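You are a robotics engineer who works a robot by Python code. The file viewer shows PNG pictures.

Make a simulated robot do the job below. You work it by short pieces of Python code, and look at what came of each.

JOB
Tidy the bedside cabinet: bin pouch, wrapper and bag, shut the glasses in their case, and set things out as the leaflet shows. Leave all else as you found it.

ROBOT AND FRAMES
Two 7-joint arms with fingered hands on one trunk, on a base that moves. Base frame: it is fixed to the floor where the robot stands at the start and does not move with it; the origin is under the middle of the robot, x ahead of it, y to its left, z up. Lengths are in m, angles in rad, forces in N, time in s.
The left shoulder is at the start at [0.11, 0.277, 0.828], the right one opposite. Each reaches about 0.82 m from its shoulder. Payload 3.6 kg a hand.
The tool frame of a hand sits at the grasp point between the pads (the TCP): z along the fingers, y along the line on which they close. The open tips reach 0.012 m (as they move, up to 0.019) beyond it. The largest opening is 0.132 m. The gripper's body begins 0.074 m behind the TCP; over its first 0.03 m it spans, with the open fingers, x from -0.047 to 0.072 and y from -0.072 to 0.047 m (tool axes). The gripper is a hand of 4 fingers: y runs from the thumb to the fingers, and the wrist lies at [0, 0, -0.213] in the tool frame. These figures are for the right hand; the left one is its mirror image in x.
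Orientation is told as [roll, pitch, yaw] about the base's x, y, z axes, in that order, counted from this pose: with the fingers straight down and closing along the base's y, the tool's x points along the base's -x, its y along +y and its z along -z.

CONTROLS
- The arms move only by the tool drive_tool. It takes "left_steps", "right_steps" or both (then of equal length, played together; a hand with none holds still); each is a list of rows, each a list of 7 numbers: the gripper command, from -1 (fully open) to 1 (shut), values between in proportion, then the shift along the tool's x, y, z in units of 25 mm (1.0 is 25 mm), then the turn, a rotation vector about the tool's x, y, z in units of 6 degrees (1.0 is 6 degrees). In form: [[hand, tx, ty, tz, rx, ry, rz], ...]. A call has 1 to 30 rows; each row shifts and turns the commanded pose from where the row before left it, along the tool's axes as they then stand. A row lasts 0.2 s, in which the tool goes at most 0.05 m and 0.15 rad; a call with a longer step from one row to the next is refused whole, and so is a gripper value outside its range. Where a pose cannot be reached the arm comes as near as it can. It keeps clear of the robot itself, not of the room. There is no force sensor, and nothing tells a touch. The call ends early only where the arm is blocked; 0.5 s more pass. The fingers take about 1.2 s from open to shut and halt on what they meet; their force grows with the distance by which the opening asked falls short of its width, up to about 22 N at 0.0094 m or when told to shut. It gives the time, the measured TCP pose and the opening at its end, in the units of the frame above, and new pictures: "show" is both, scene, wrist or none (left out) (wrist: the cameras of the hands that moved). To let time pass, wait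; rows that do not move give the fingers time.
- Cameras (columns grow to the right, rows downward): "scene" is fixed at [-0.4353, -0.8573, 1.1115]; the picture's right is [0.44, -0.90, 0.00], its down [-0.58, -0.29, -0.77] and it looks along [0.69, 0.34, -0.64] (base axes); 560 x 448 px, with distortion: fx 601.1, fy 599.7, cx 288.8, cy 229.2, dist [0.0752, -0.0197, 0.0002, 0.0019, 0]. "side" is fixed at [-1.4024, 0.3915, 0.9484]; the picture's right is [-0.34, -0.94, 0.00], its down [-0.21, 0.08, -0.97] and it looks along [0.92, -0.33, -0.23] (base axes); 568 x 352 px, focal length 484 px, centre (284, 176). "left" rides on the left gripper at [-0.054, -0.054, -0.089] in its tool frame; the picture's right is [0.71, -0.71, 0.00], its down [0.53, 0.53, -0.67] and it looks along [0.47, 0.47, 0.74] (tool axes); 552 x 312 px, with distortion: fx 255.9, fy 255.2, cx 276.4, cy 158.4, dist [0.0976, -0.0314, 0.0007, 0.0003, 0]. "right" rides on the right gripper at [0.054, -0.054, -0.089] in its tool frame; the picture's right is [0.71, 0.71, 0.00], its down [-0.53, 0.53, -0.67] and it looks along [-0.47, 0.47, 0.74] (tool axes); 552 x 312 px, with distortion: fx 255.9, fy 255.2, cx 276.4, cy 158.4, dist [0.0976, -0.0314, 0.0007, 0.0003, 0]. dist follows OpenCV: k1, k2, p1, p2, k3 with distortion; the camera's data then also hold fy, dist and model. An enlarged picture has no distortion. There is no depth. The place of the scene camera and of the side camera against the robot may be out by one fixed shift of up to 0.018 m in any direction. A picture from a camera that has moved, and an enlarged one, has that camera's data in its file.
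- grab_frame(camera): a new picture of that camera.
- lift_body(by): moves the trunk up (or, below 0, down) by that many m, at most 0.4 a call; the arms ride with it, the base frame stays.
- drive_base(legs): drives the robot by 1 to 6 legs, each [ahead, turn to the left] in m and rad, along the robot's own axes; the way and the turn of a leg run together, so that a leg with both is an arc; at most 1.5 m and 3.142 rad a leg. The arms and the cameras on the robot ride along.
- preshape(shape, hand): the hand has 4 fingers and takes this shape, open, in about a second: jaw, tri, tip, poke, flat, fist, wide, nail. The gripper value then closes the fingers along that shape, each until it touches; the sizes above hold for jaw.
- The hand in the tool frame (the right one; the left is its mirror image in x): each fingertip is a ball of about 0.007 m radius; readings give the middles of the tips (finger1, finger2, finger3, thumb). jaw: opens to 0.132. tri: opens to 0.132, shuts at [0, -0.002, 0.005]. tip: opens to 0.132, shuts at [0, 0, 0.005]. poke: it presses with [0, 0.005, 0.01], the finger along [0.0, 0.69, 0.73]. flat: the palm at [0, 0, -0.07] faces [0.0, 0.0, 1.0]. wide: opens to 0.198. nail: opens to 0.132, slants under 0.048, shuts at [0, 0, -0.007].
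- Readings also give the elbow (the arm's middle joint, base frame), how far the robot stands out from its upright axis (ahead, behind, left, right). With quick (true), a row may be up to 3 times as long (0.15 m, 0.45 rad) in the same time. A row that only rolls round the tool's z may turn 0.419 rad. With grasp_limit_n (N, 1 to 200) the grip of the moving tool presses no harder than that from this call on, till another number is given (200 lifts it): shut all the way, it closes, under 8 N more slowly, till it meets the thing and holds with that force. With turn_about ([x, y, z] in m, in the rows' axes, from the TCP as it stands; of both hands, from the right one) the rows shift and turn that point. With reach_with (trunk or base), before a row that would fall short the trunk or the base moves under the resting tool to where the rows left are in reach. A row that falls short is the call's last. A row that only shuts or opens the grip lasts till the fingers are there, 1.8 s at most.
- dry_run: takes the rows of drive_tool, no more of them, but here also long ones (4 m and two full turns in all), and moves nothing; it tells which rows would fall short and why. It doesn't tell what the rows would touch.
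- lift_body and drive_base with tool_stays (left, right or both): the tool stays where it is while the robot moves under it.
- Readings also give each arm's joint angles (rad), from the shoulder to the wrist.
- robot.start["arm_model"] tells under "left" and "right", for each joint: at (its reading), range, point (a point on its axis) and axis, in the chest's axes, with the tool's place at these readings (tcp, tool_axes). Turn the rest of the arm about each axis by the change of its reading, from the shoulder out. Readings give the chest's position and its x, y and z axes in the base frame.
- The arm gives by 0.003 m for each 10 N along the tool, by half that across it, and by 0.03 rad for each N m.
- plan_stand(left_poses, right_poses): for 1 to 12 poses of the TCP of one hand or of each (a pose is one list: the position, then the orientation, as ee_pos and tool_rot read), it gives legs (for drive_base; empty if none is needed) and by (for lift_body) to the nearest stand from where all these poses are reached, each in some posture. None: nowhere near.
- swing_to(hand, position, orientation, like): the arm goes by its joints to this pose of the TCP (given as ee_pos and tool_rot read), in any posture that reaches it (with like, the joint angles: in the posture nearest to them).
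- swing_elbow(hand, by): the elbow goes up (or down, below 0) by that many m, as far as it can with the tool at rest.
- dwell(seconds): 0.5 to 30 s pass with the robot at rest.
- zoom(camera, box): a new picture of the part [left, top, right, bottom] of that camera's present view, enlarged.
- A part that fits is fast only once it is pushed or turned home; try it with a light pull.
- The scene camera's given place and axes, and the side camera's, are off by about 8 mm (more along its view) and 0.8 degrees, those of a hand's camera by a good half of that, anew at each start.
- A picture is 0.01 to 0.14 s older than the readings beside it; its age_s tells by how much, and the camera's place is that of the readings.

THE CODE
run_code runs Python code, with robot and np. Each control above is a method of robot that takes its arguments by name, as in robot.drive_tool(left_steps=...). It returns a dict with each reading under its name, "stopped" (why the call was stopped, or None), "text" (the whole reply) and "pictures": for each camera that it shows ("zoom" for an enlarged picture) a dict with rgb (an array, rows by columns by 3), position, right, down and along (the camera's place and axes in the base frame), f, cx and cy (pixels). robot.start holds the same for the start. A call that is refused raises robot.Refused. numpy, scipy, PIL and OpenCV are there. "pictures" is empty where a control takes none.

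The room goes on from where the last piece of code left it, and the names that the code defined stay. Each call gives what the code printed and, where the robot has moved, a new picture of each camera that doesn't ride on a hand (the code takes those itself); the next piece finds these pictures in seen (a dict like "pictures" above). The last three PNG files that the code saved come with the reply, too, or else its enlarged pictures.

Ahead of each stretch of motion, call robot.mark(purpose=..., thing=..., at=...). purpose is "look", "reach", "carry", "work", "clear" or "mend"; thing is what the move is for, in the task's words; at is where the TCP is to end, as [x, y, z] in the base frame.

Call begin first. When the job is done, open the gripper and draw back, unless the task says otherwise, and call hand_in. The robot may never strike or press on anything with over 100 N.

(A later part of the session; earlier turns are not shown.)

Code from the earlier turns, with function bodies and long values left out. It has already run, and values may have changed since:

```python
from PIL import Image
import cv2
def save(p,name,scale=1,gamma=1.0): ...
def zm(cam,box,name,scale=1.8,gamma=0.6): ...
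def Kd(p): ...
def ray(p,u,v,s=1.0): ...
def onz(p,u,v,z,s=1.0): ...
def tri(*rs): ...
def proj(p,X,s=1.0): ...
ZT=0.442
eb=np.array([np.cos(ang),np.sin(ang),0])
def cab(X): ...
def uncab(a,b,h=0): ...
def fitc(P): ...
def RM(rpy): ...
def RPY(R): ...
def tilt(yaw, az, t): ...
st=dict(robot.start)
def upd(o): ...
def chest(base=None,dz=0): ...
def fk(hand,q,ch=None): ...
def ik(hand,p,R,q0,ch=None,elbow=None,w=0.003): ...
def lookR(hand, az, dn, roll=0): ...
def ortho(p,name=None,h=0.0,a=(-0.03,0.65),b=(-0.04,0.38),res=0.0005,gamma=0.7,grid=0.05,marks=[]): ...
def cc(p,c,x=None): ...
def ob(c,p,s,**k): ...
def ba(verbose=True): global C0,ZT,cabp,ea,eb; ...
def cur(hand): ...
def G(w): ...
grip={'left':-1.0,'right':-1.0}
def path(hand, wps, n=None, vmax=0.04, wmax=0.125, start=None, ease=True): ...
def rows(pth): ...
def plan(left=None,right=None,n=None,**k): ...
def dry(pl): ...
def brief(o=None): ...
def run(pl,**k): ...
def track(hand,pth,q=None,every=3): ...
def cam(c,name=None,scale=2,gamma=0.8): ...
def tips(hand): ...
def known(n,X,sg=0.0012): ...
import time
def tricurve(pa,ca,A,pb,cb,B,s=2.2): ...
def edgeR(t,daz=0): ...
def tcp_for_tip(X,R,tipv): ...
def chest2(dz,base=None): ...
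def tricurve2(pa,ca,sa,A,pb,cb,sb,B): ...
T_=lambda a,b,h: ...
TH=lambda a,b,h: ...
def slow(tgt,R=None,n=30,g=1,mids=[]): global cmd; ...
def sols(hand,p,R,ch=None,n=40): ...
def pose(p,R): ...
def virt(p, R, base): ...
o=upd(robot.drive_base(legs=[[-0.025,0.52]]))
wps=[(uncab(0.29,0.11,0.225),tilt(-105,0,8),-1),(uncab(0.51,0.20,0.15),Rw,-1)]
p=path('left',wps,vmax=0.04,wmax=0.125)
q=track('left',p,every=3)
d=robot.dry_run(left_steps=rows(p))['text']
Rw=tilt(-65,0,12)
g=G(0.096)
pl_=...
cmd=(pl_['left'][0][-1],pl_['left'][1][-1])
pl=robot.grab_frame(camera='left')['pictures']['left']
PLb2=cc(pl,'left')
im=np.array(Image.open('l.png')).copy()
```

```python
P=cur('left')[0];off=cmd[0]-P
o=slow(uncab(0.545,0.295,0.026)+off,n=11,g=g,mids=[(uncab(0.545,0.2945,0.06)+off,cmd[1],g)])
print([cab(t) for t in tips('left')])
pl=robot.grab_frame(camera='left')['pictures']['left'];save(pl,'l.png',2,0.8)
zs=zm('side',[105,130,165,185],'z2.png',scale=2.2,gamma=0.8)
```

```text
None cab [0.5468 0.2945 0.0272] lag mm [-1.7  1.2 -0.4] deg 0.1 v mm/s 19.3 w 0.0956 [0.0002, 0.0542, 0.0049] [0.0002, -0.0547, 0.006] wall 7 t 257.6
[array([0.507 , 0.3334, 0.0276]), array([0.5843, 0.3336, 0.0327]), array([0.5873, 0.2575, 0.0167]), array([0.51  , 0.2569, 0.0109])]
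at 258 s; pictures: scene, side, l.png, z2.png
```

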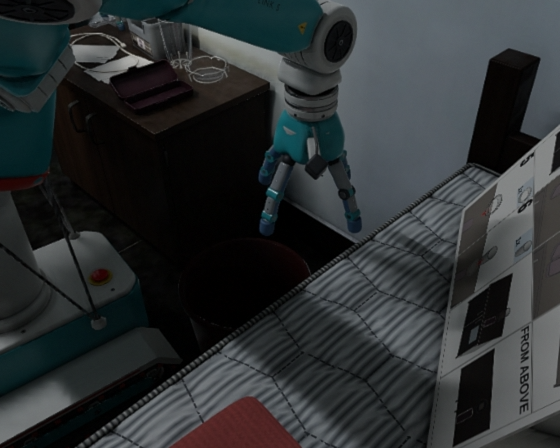

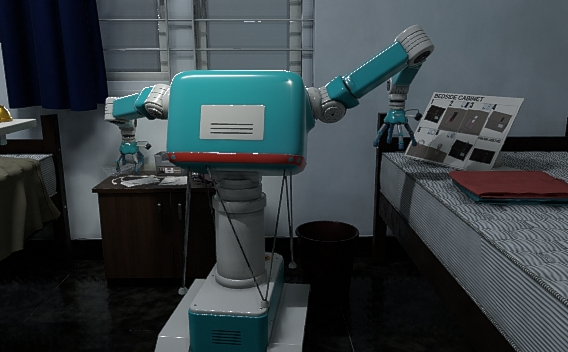

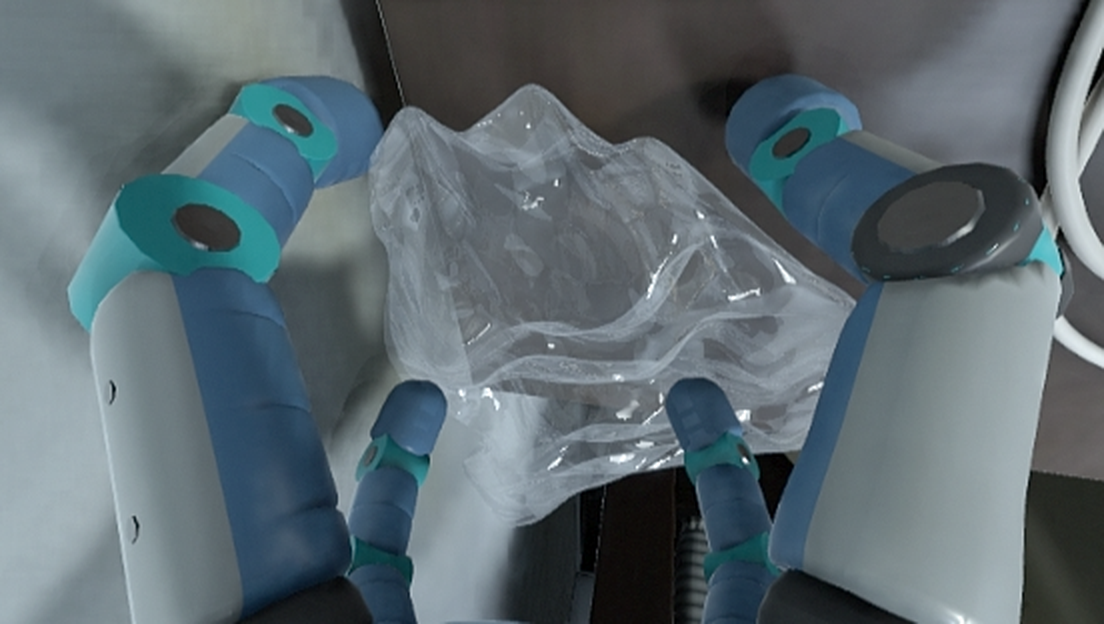

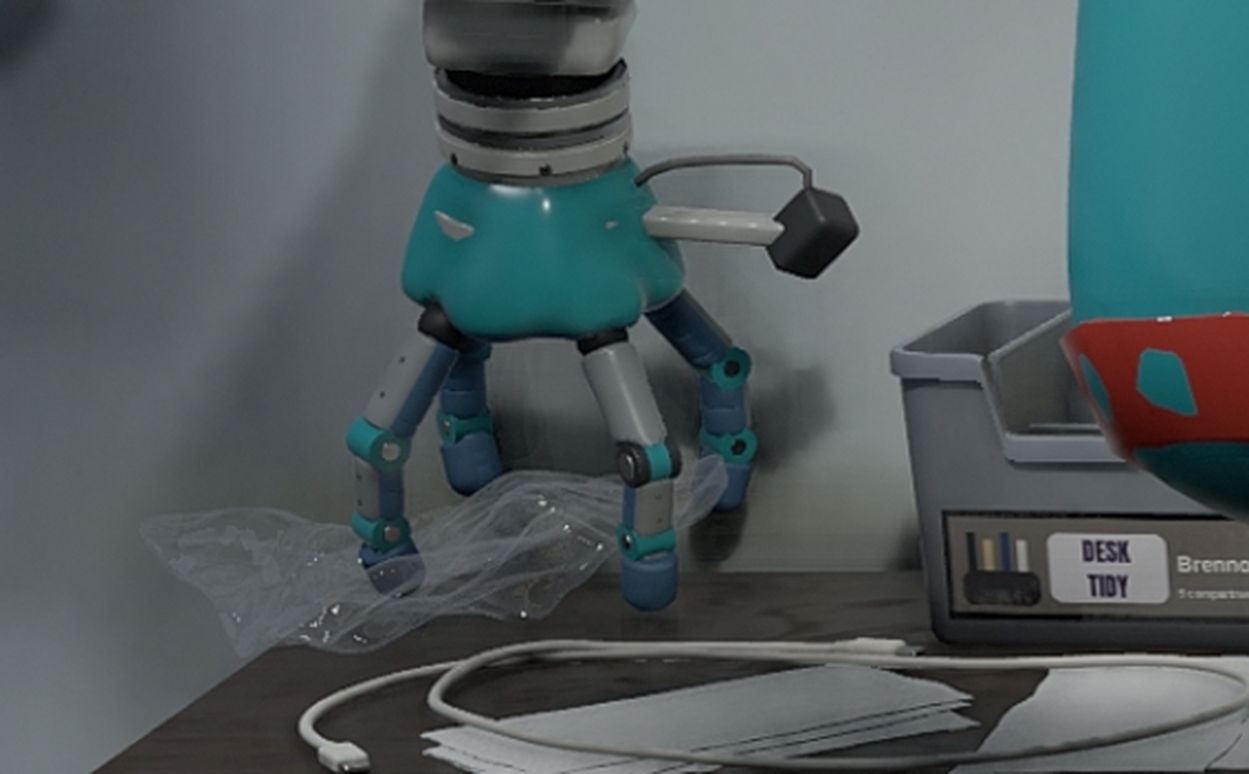

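```python
grip['left']=g
R2=tilt(-65,0,9)
p=path('left',[(cmd[0]+[0,0,-0.005],R2,-0.2),(cmd[0]+[0,0,-0.010],R2,0.7)],n=7,start=cmd,ease=False)
p=(p[0],p[1],np.linspace(g,0.7,8))
r=rows(p)+[[1,0,0,0,0,0,0]];print(np.round(r,2))
print(robot.dry_run(left_steps=r)['text'][:200])
t0=time.time();o=upd(robot.drive_tool(left_steps=r));grip['left']=1;cmd=cur('left') if o['stopped'] else (p[0][-1],p[1][-1]);brief(o);print(time.time()-t0,st['left_fingertips'])
pl=robot.grab_frame(camera='left')['pictures']['left'];save(pl,'l.png',2,0.7)
zs=zm('side',[105,130,165,185],'z2.png',scale=2.2,gamma=0.8)
```

```text
[[-0.29  0.   -0.    0.01  0.08  0.04 -0.  ]
 [-0.12  0.   -0.    0.02  0.08  0.04  0.  ]
 [ 0.04  0.   -0.01  0.04  0.08  0.04 -0.  ]
 [ 0.21  0.   -0.01  0.05  0.08  0.04 -0.  ]
 [ 0.37  0.   -0.01  0.06  0.08  0.04  0.  ]
 [ 0.54  0.01 -0.01  0.1   0.03  0.02  0.  ]
 [ 0.7   0.01 -0.02  0.12  0.    0.    0.  ]
 [ 1.    0.    0.    0.    0.    0.    0.  ]]
every row is in reach
left fingertips at the last pose, as now bent (base frame): [[0.897, 0.266, 0.466], [0.923, 0.338, 0.47], [0.852, 0.365, 0.457], [0.826, 0.293, 0.454]]
left [0.8729 0.3165 0.4674] cab [0.5466 0.2929 0.0181] rot [0.15, -0.072, -1.138] w 0.0185 q [1.22, 1.196, -1.07, 0.679, -1.531, 1.133, -2.506] el [0.5597, 0.3436, 0.7567]
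right [ 0.1219 -0.6002  0.6476] cab [-0.5614 -0.1276  0.1983] rot [0.007, 0.015, -0.274] w 0.132 q [0.927, 2.321, -0.976, 2.133, 2.056, -1.07, -1.618] el [-0.1133, -0.4969, 0.994]
t 260.8 base [0.0567, 0.0143, -0.463] chest [0.1162, -0.0131, 0.8138]
12.281772375106812 [[-0.0078, 0.0001, 0.0016], [0.0002, 0.0086, 0.0023], [0.0083, 0.0005, 0.0017], [0.0003, -0.01, 0.0017]]
at 261 s; pictures: scene, side, l.png, z2.png
```

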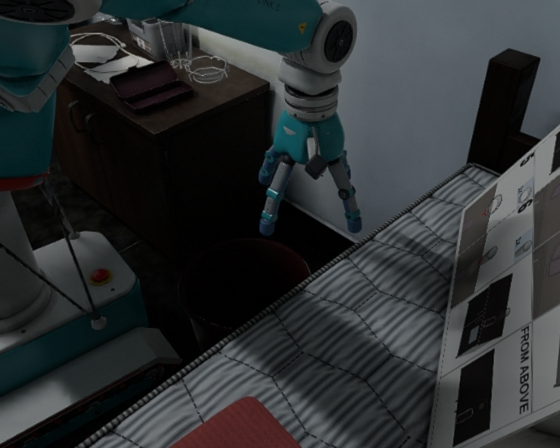

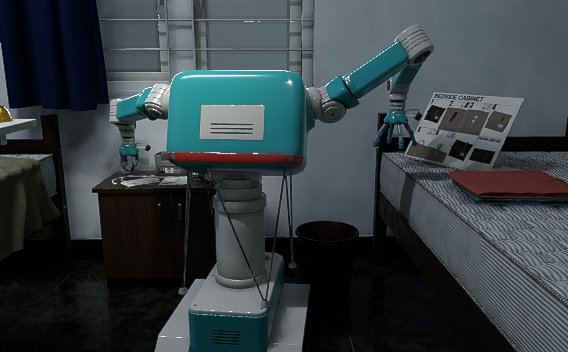

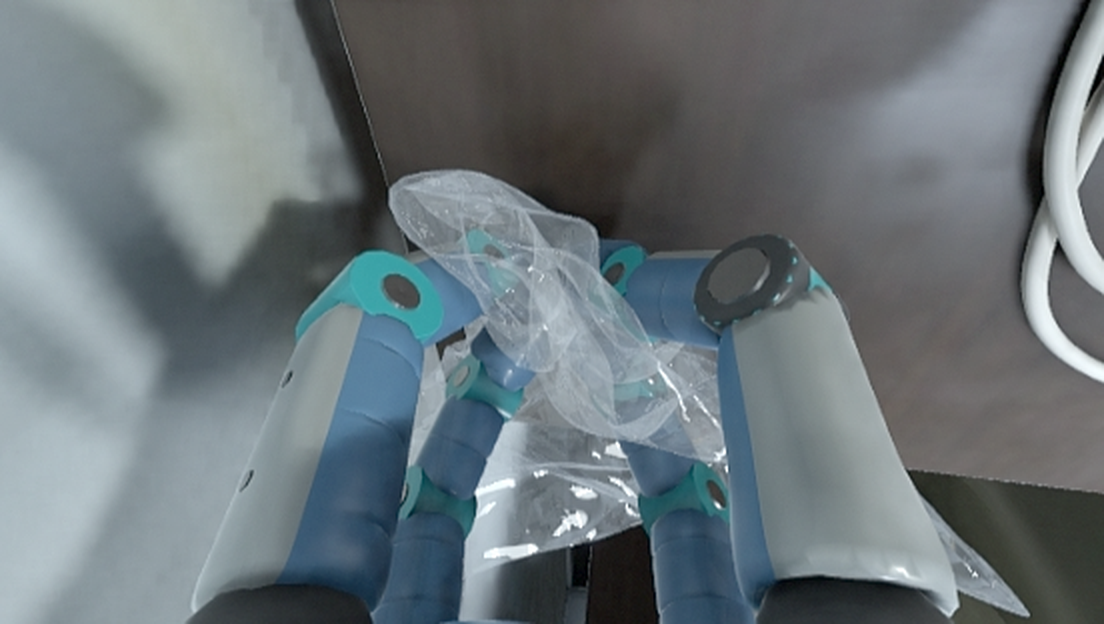

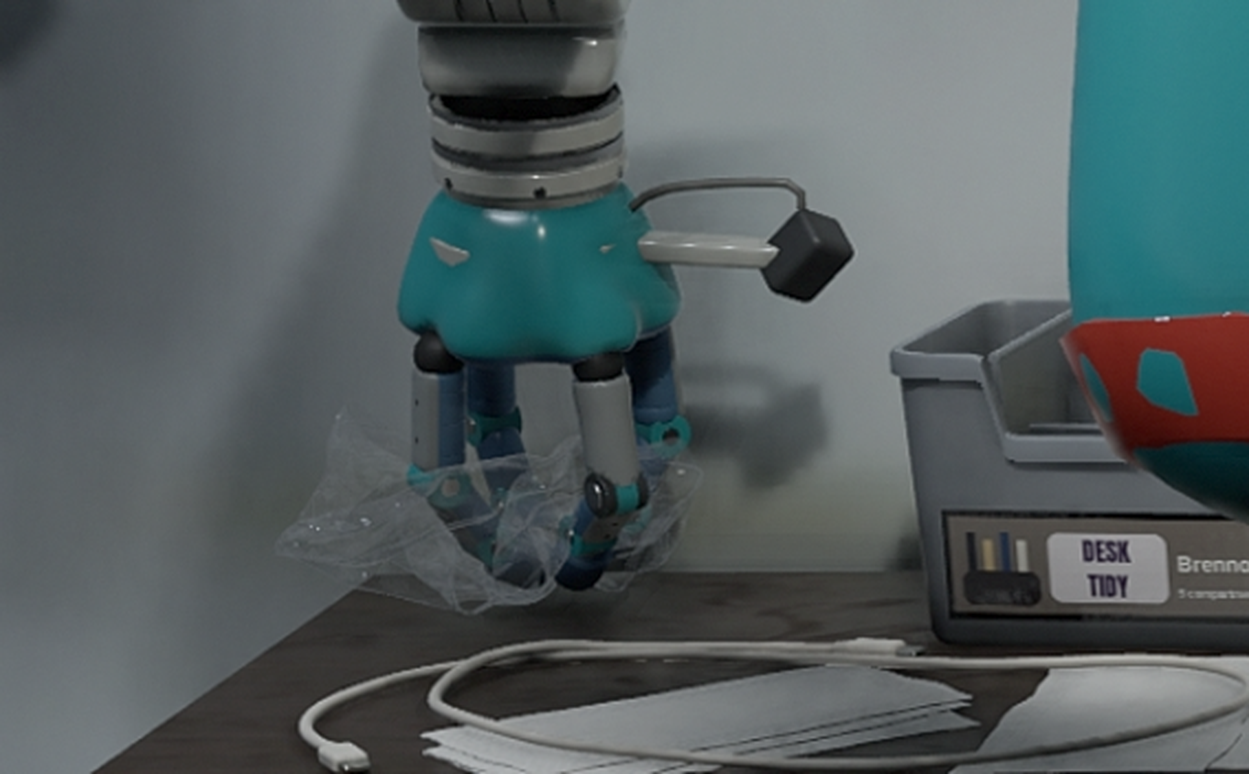

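```python
robot.mark(purpose='carry',thing='bag',at=[0.262,-0.403,0.32])
o=slow(uncab(0.51,0.20,0.17),tilt(-80,0,10),n=18,mids=[(uncab(0.542,0.278,0.07),tilt(-68,0,10),1)])
pl=robot.grab_frame(camera='left')['pictures']['left'];save(pl,'l.png',2,0.7)
zs=zm('side',[105,120,175,190],'z2.png',scale=2.2,gamma=0.8)
```

```text
None cab [0.5092 0.2007 0.1701] lag mm [-0.4  1.  -0.1] deg 0.3 v mm/s 45.4 w 0.0136 [-0.001, 0.0081, 0.0025] [0.0002, -0.0097, 0.003] wall 15 t 264.8
at 265 s; pictures: scene, side, l.png, z2.png
```

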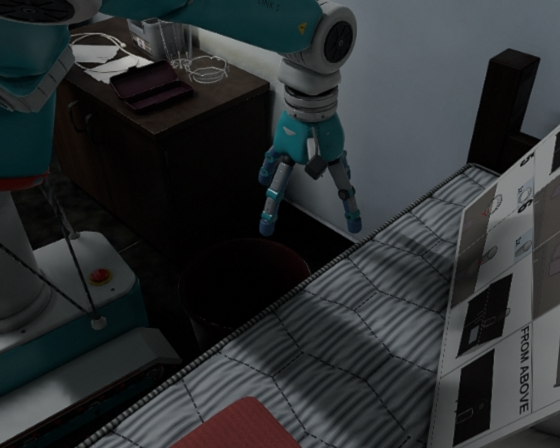

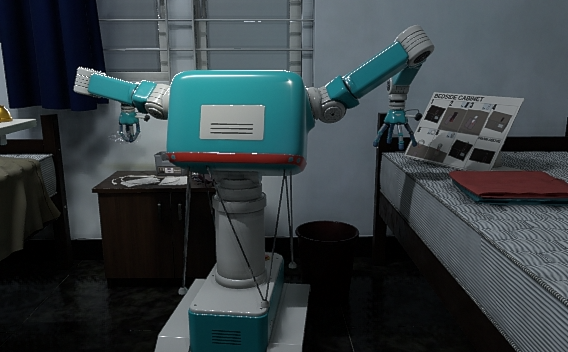

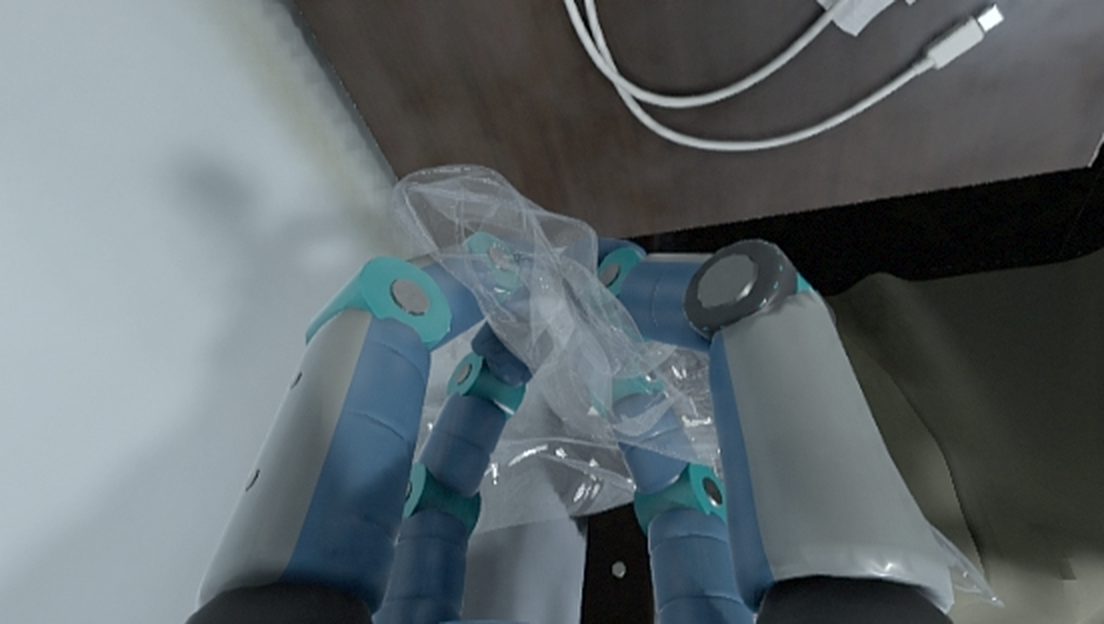

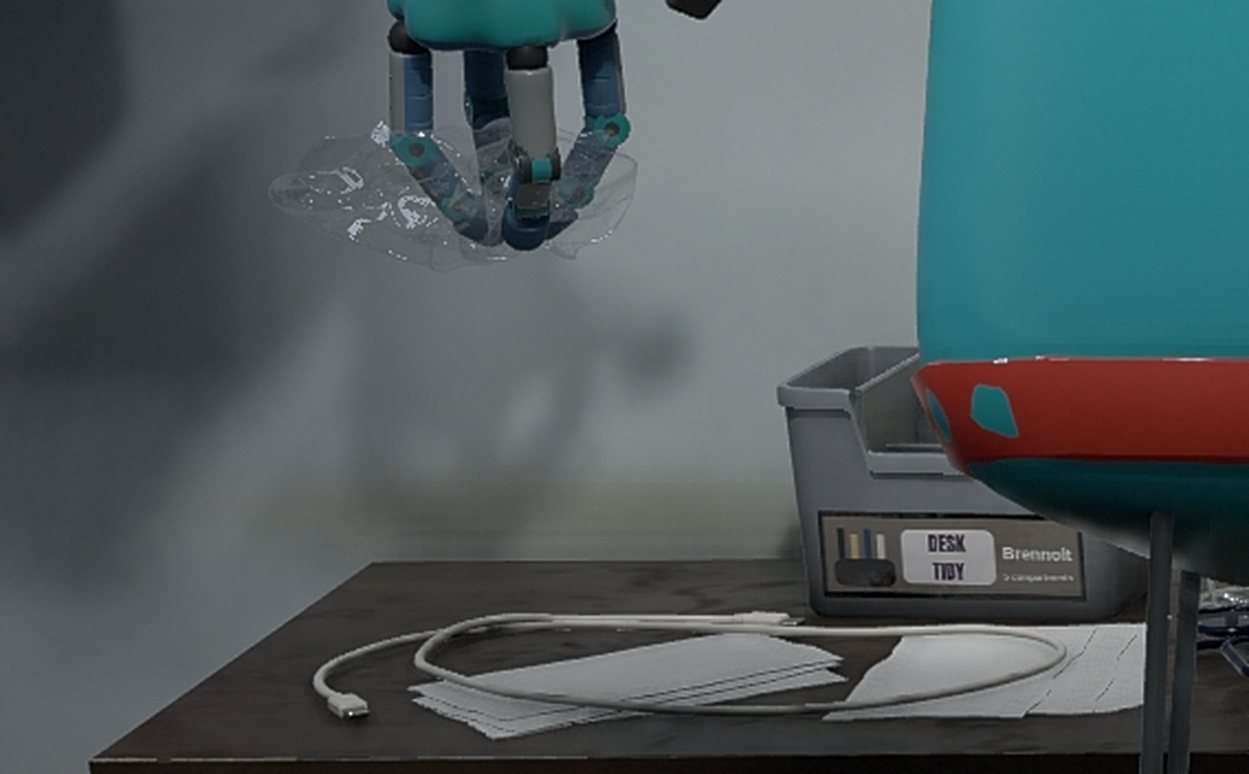

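```python
Pv=np.array([0.435,-0.26,0.62]);Rv=tilt(-110,-60,16)
wps=[(uncab(0.40,0.115,0.2),tilt(-88,0,6),1),(uncab(0.2,0.06,0.21),tilt(-98,-30,4),1),(uncab(0.03,0.05,0.2),tilt(-104,-60,8),1),(Pv,Rv,1)]
p=path('left',wps,n=44,start=cmd)
r=rows(p);print(np.abs(np.array(r)[:,1:4]).max()*25)
p30=path('left',wps,n=30,start=cmd);d=robot.dry_run(left_steps=rows(p30))['text'];print(d[:300])
if 'fall short' not in d:
    for i,part in enumerate((r[:26],r[26:])):
        o=upd(robot.drive_tool(left_steps=part));brief(o)
        if o['stopped']: break
        if i==0: pl=robot.grab_frame(camera='left')['pictures']['left'];save(pl,'l0.png',2,0.7);PLm=cc(pl,'left')
    if not o['stopped']:
        o=upd(robot.drive_base(legs=[[0,-0.54]]));brief(o)
    cmd=cur('left')
    pl=robot.grab_frame(camera='left')['pictures']['left'];save(pl,'l.png',2,0.7)
    z1=zm('scene',[150,40,340,270],'z1.png',gamma=0.5)
```

```text
15.847072948440777
every row is in reach
left fingertips at the last pose, as now bent (base frame): [[0.433, -0.269, 0.618], [0.443, -0.265, 0.619], [0.439, -0.255, 0.615], [0.427, -0.26, 0.615]]
left [0.5176 0.0041 0.6572] cab [0.1374 0.0554 0.2079] rot [0.075, -0.053, -1.744] w 0.0131 q [1.602, 1.168, -0.972, 2.283, -1.524, 1.655, -1.375] el [0.5801, 0.2953, 0.8295]
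right [ 0.1218 -0.6002  0.6472] cab [-0.5614 -0.1277  0.1979] rot [0.007, 0.015, -0.274] w 0.132 q [0.925, 2.32, -0.976, 2.133, 2.054, -1.068, -1.618] el [-0.1133, -0.4969, 0.994]
t 270.4 base [0.0567, 0.0143, -0.464] chest [0.1161, -0.013, 0.814]
left [ 0.4375 -0.261   0.6185] cab [-0.1394  0.0638  0.1692] rot [0.22, -0.177, -1.942] w 0.0131 q [1.845, 0.372, -1.215, 1.695, -1.874, 1.524, -1.332] el [0.5433, 0.044, 0.8065]
right [ 0.1219 -0.6002  0.6475] cab [-0.5614 -0.1276  0.1982] rot [0.007, 0.015, -0.274] w 0.132 q [0.937, 2.335, -0.974, 2.133, 2.068, -1.075, -1.627] el [-0.1102, -0.4959, 0.9911]
t 274.5 base [0.0567, 0.0143, -0.463] chest [0.1174, -0.0128, 0.8102]
left [ 0.2606 -0.4041  0.6189] cab [-0.3313 -0.0584  0.1696] rot [0.221, -0.177, -2.479] w 0.0131 q [1.848, 0.368, -1.213, 1.691, -1.874, 1.524, -1.33] el [0.5083, -0.1932, 0.8057]
right [-0.1827 -0.5335  0.6472] cab [-0.595  -0.4376  0.1979] rot [0.008, 0.016, -0.809] w 0.132 q [0.937, 2.339, -0.979, 2.133, 2.07, -1.073, -1.634] el [-0.3304, -0.3219, 0.9909]
t 276.5 base [0.0769, 0.0358, -0.997] chest [0.1135, -0.0265, 0.8097]
at 277 s; pictures: scene, side, l0.png, l.png, z1.png
```

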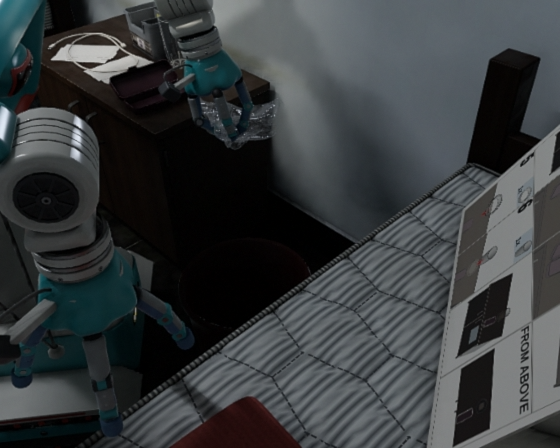

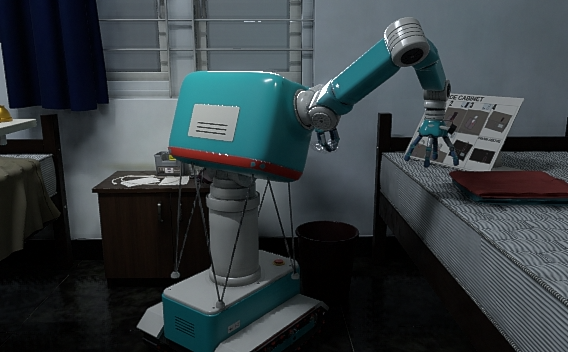

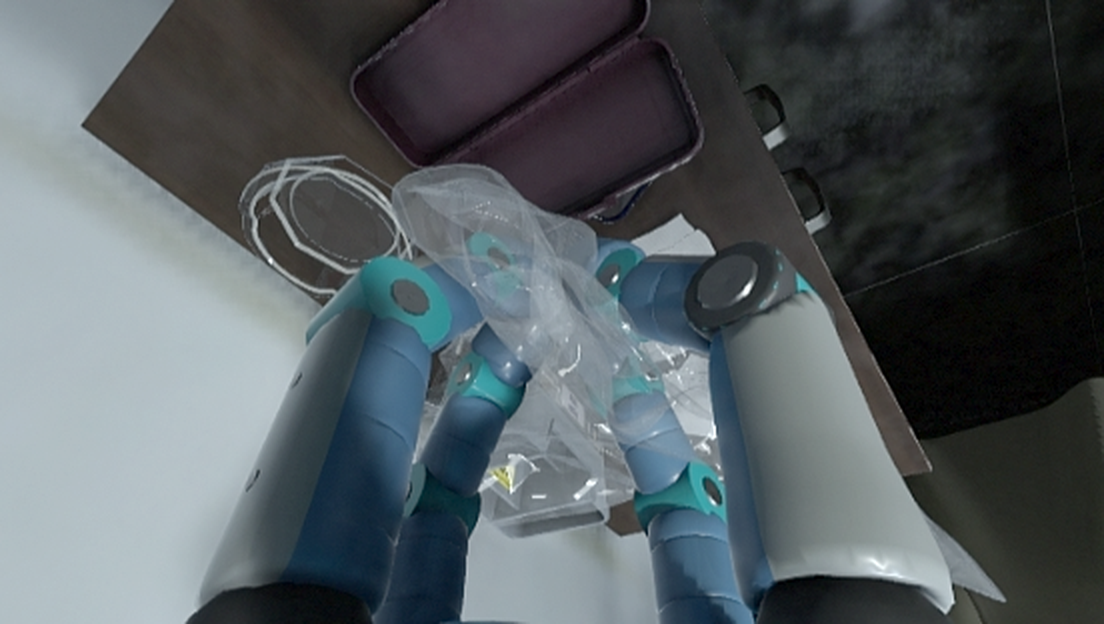

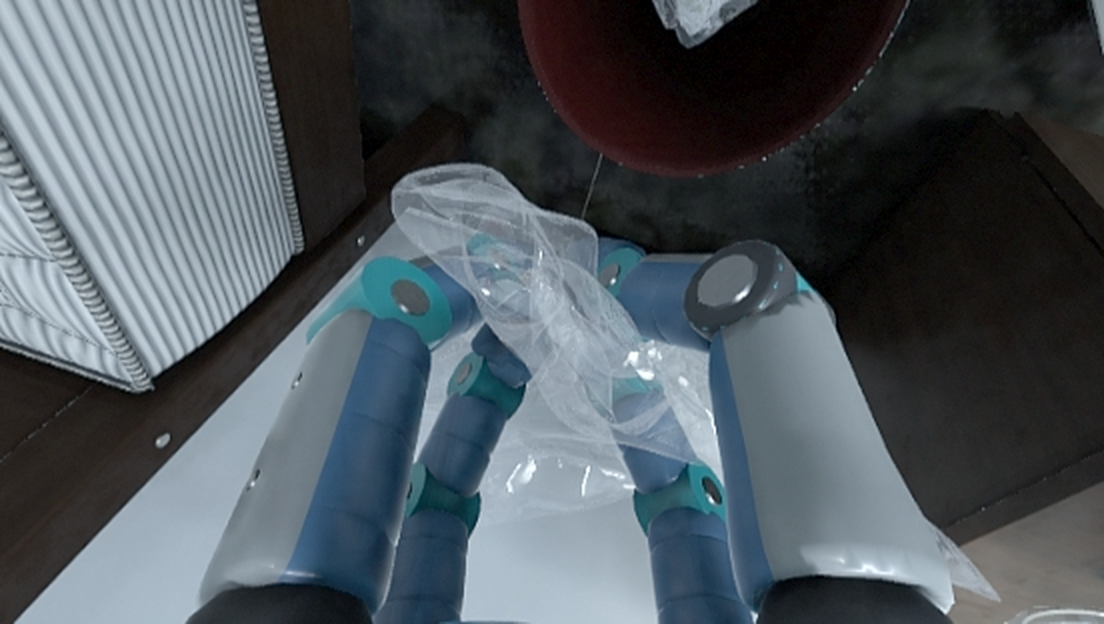

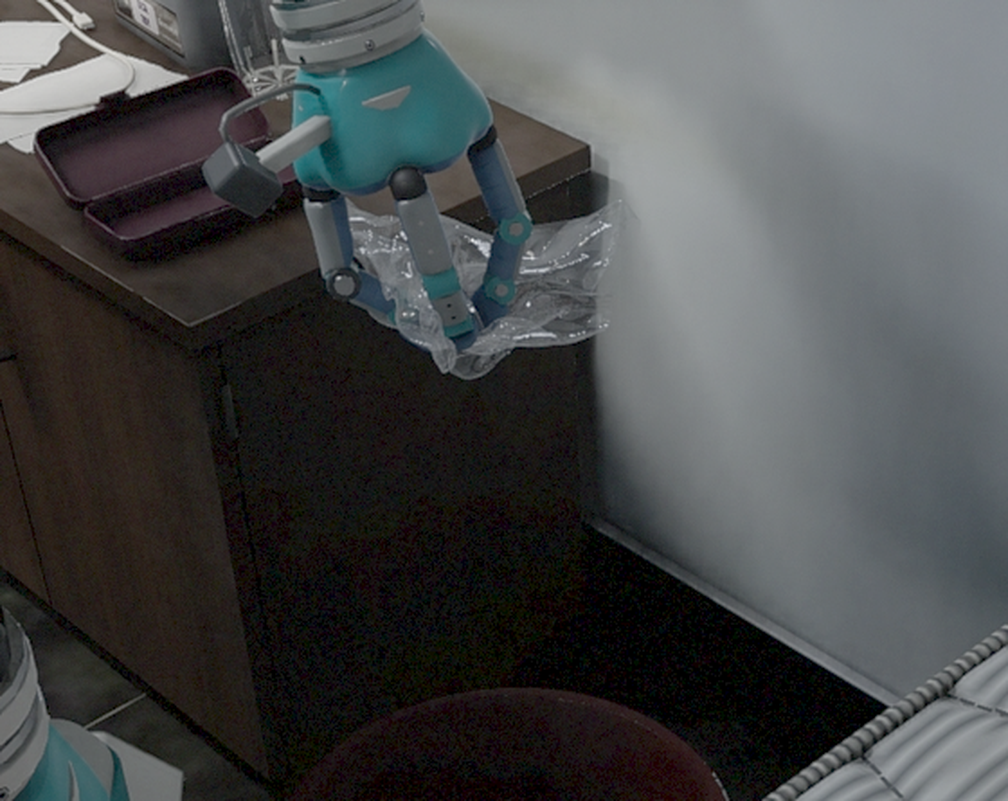

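```python
tg=np.array([0.236,-0.402,0.285]);Rb=tilt(-142,-125,24)
p=path('left',[(tg,Rb,1)],n=22,start=cmd,ease=False);track('left',p,every=11)
d=robot.dry_run(left_steps=rows(p))['text'];print(d[:300])
if 'fall short' not in d:
    o=slow(tg,Rb,n=22,mids=[(np.array([0.238,-0.402,0.38]),Rb,1)]);brief()
    z1=zm('scene',[150,130,340,340],'z1.png',gamma=0.45)
    z2=zm('side',[280,170,380,270],'z2.png')
    pl=robot.grab_frame(camera='left')['pictures']['left'];save(pl,'l.png',2,0.6)
```

```text
0 [ 0.2606 -0.4041  0.6189] [ 1.84  0.36 -1.22  1.68 -1.88  1.52 -1.33] 0.000 0.000 [ 0.5078 -0.1952  0.8041]
11 [ 0.2483 -0.4031  0.452 ] [ 1.54  0.3  -1.4   1.58 -2.17  1.19 -1.37] 0.000 0.000 [ 0.5051 -0.1702  0.6986]
22 [ 0.236 -0.402  0.285] [ 1.27  0.13 -1.52  1.1  -2.26  0.74 -1.6 ] 0.000 0.000 [ 0.4543 -0.1366  0.6118]
every row is in reach
left fingertips at the last pose, as now bent (base frame): [[0.23, -0.405, 0.286], [0.24, -0.408, 0.284], [0.241, -0.397, 0.28], [0.229, -0.395, 0.282]]
None cab [-0.3368 -0.0856 -0.1652] lag mm [ 2.9 -1.4  0.9] deg 0.2 v mm/s 67.2 w 0.0131 [-0.001, 0.0081, 0.0025] [0.0002, -0.0097, 0.003] wall 19 t 281.5
left [ 0.2331 -0.4006  0.2841] cab [-0.3368 -0.0856 -0.1652] rot [0.132, -0.399, -2.503] w 0.0131 q [1.281, 0.136, -1.546, 1.114, -2.269, 0.735, -1.559] el [0.4567, -0.1362, 0.6112]
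right [-0.1831 -0.5334  0.6467] cab [-0.595  -0.438   0.1974] rot [0.008, 0.016, -0.809] w 0.132 q [0.937, 2.337, -0.979, 2.133, 2.068, -1.072, -1.632] el [-0.3304, -0.3219, 0.9909]
t 281.5 base [0.0769, 0.0358, -0.999] chest [0.1133, -0.0264, 0.8097]
at 281 s; pictures: scene, side, z1.png, z2.png, l.png
```

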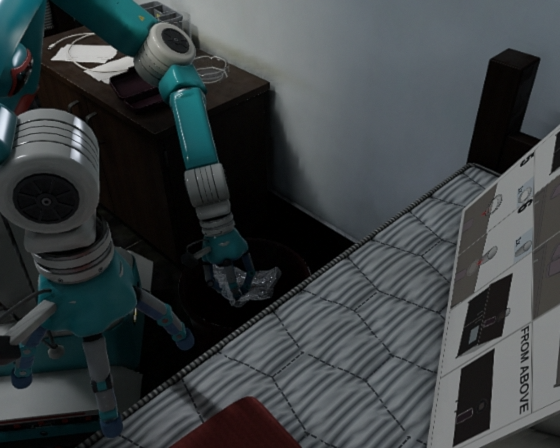

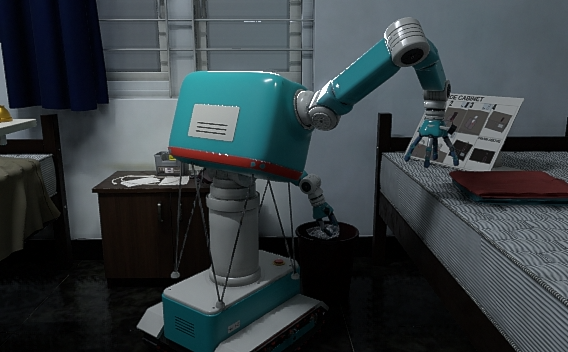

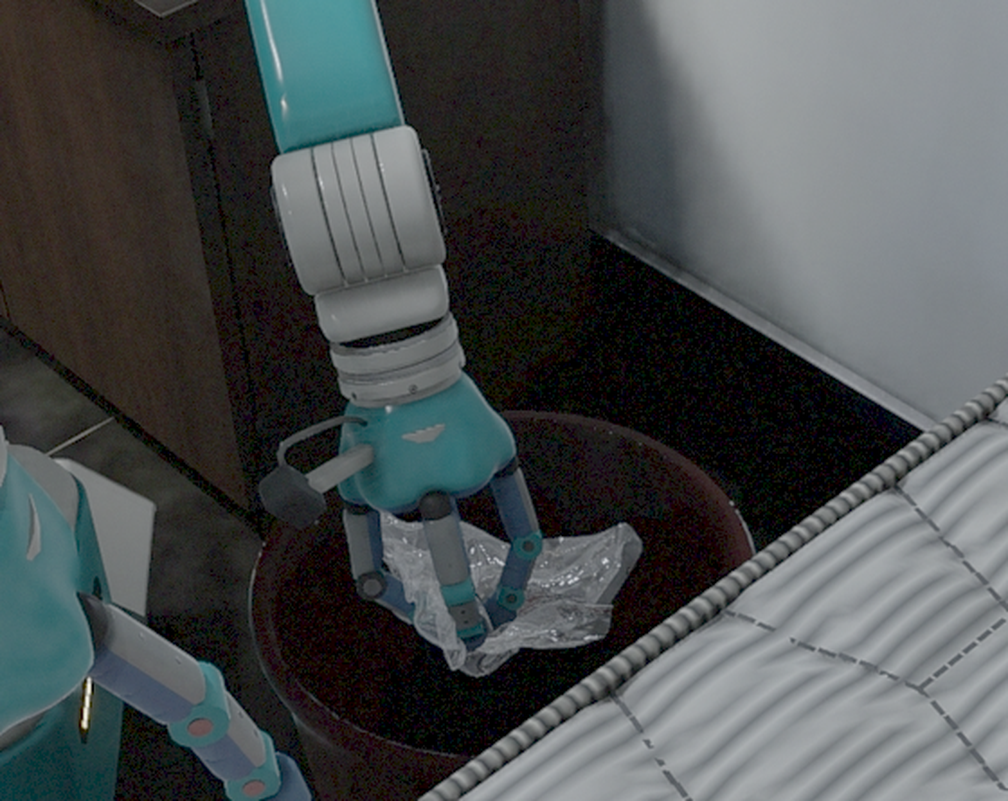

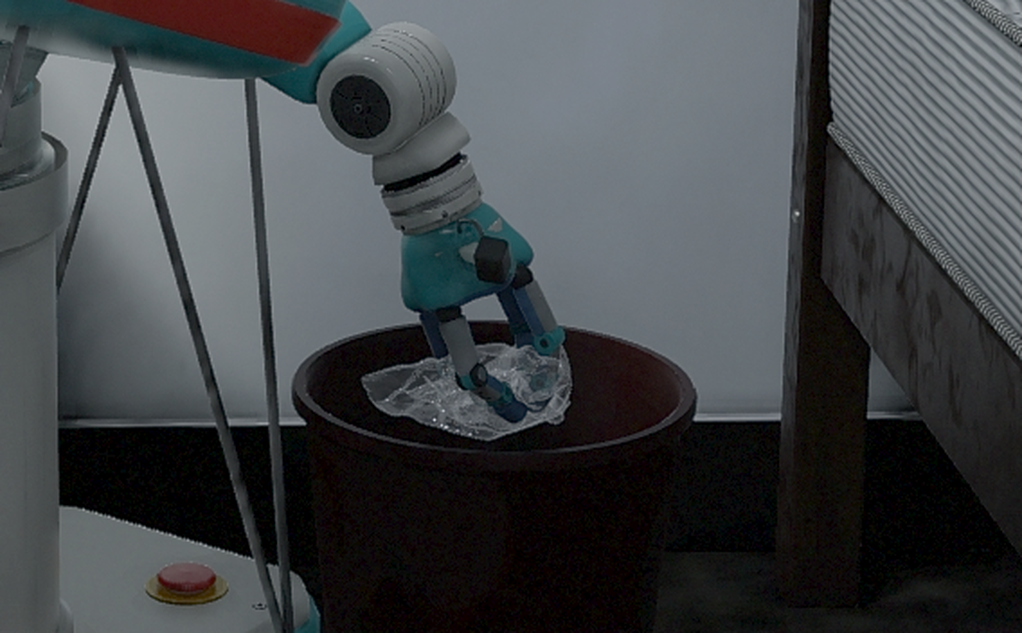

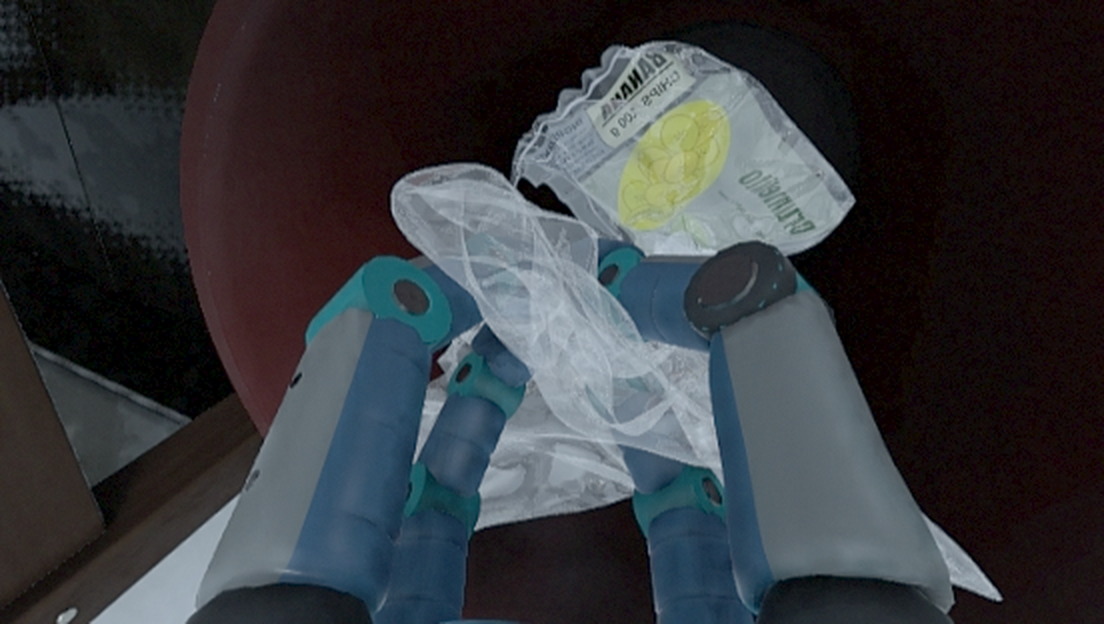

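```python
robot.mark(purpose='clear',thing='bag',at=[0.236,-0.402,0.285])
o=upd(robot.drive_tool(left_steps=[[-0.8,0,0,0,0,0,0]]));grip['left']=-0.8;print(st['left_fingertips'],st['time_s'])
z1=zm('scene',[150,130,340,340],'z1.png',gamma=0.45)
pl=robot.grab_frame(camera='left')['pictures']['left'];save(pl,'l.png',2,0.6)
```

```text
[[-0.0664, -0.0008, 0.0045], [0.0001, 0.0659, 0.0049], [0.0654, 0.0001, 0.0048], [0.0002, -0.0656, 0.0053]] 282.8
at 283 s; pictures: scene, side, z1.png, l.png
```

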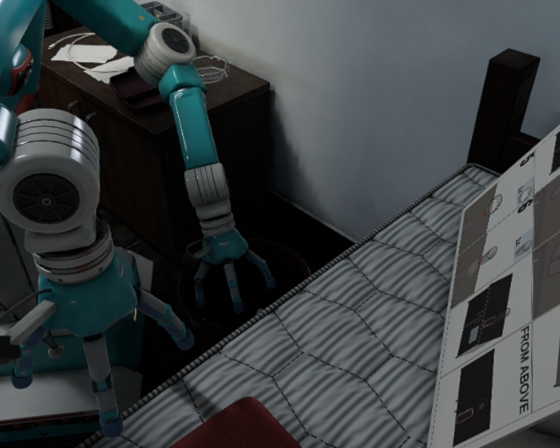

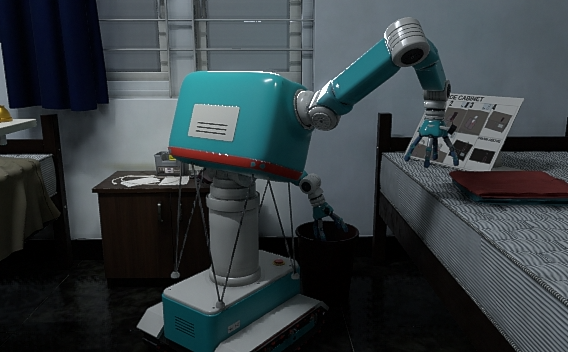

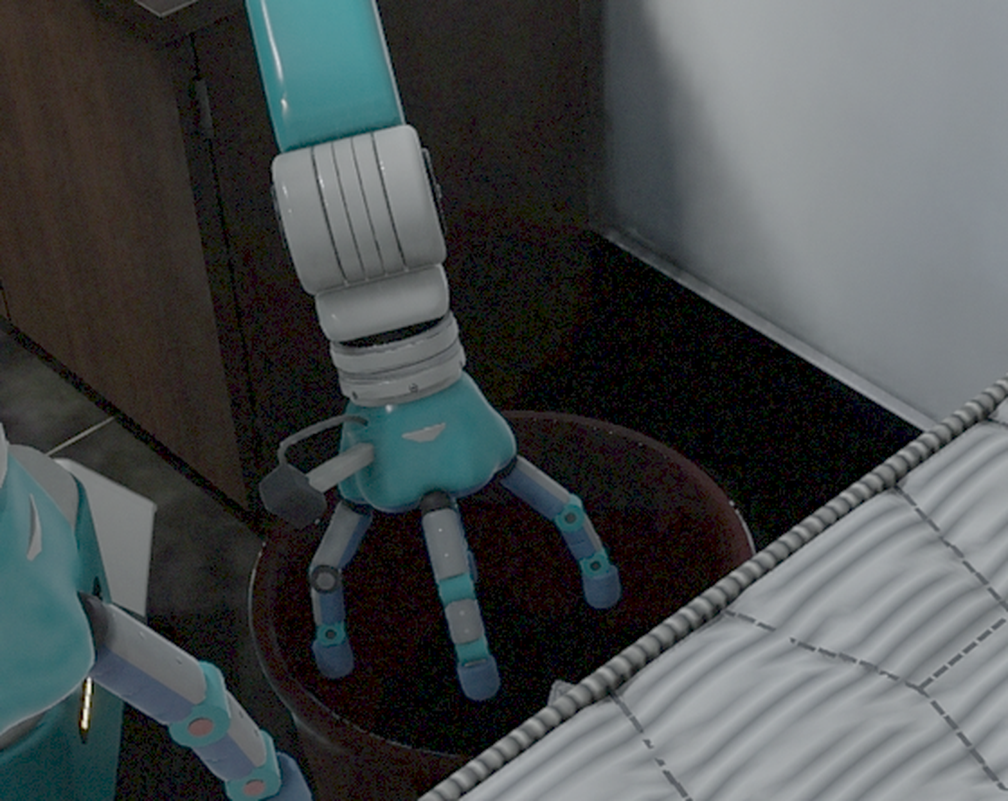

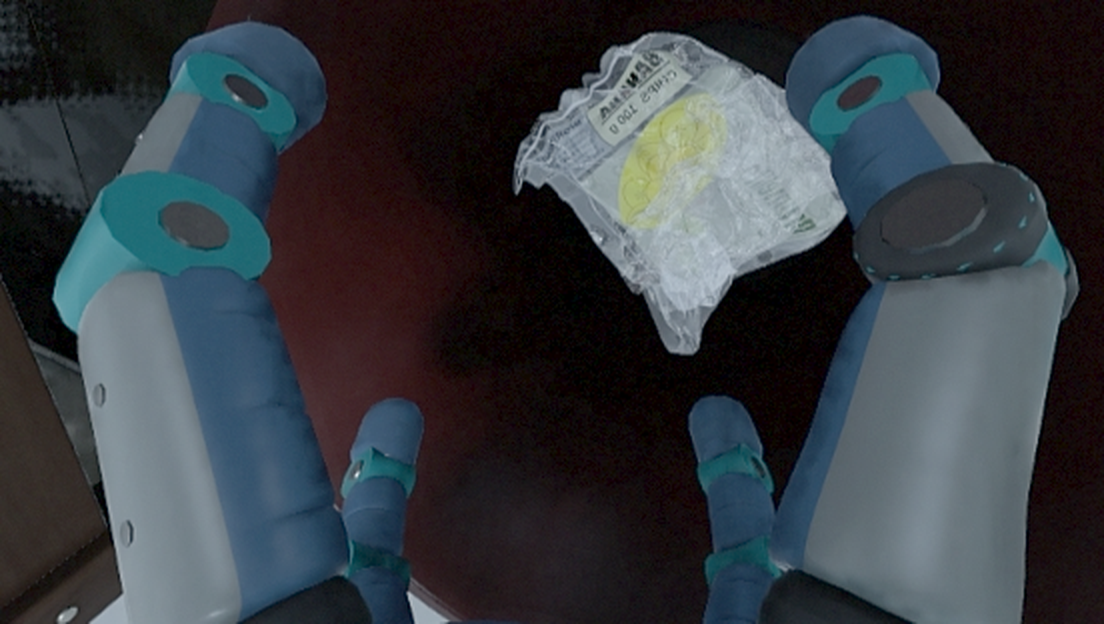

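```python
import os
print(sorted(os.listdir('.')))
za=zm('side',[400,85,530,175],'za.png',scale=2.4,gamma=0.8)
zb=zm('scene',[420,130,560,300],'zb.png',scale=2,gamma=0.7)
zc=zm('scene',[420,270,560,448],'zc.png',scale=2,gamma=0.6)
```

```text
['.link', '.mark', '.new', '.shown', 'd.png', 'l.png', 'l0.png', 'l2.png', 'now.json', 'o.png', 'o1.png', 'o2.png', 'o3.png', 'pics', 'printed.txt', 'r.png', 's.png', 'z1.png', 'z2.png', 'z3.png', 'zw.png']
at 283 s; pictures: za.png, zb.png, zc.png
```

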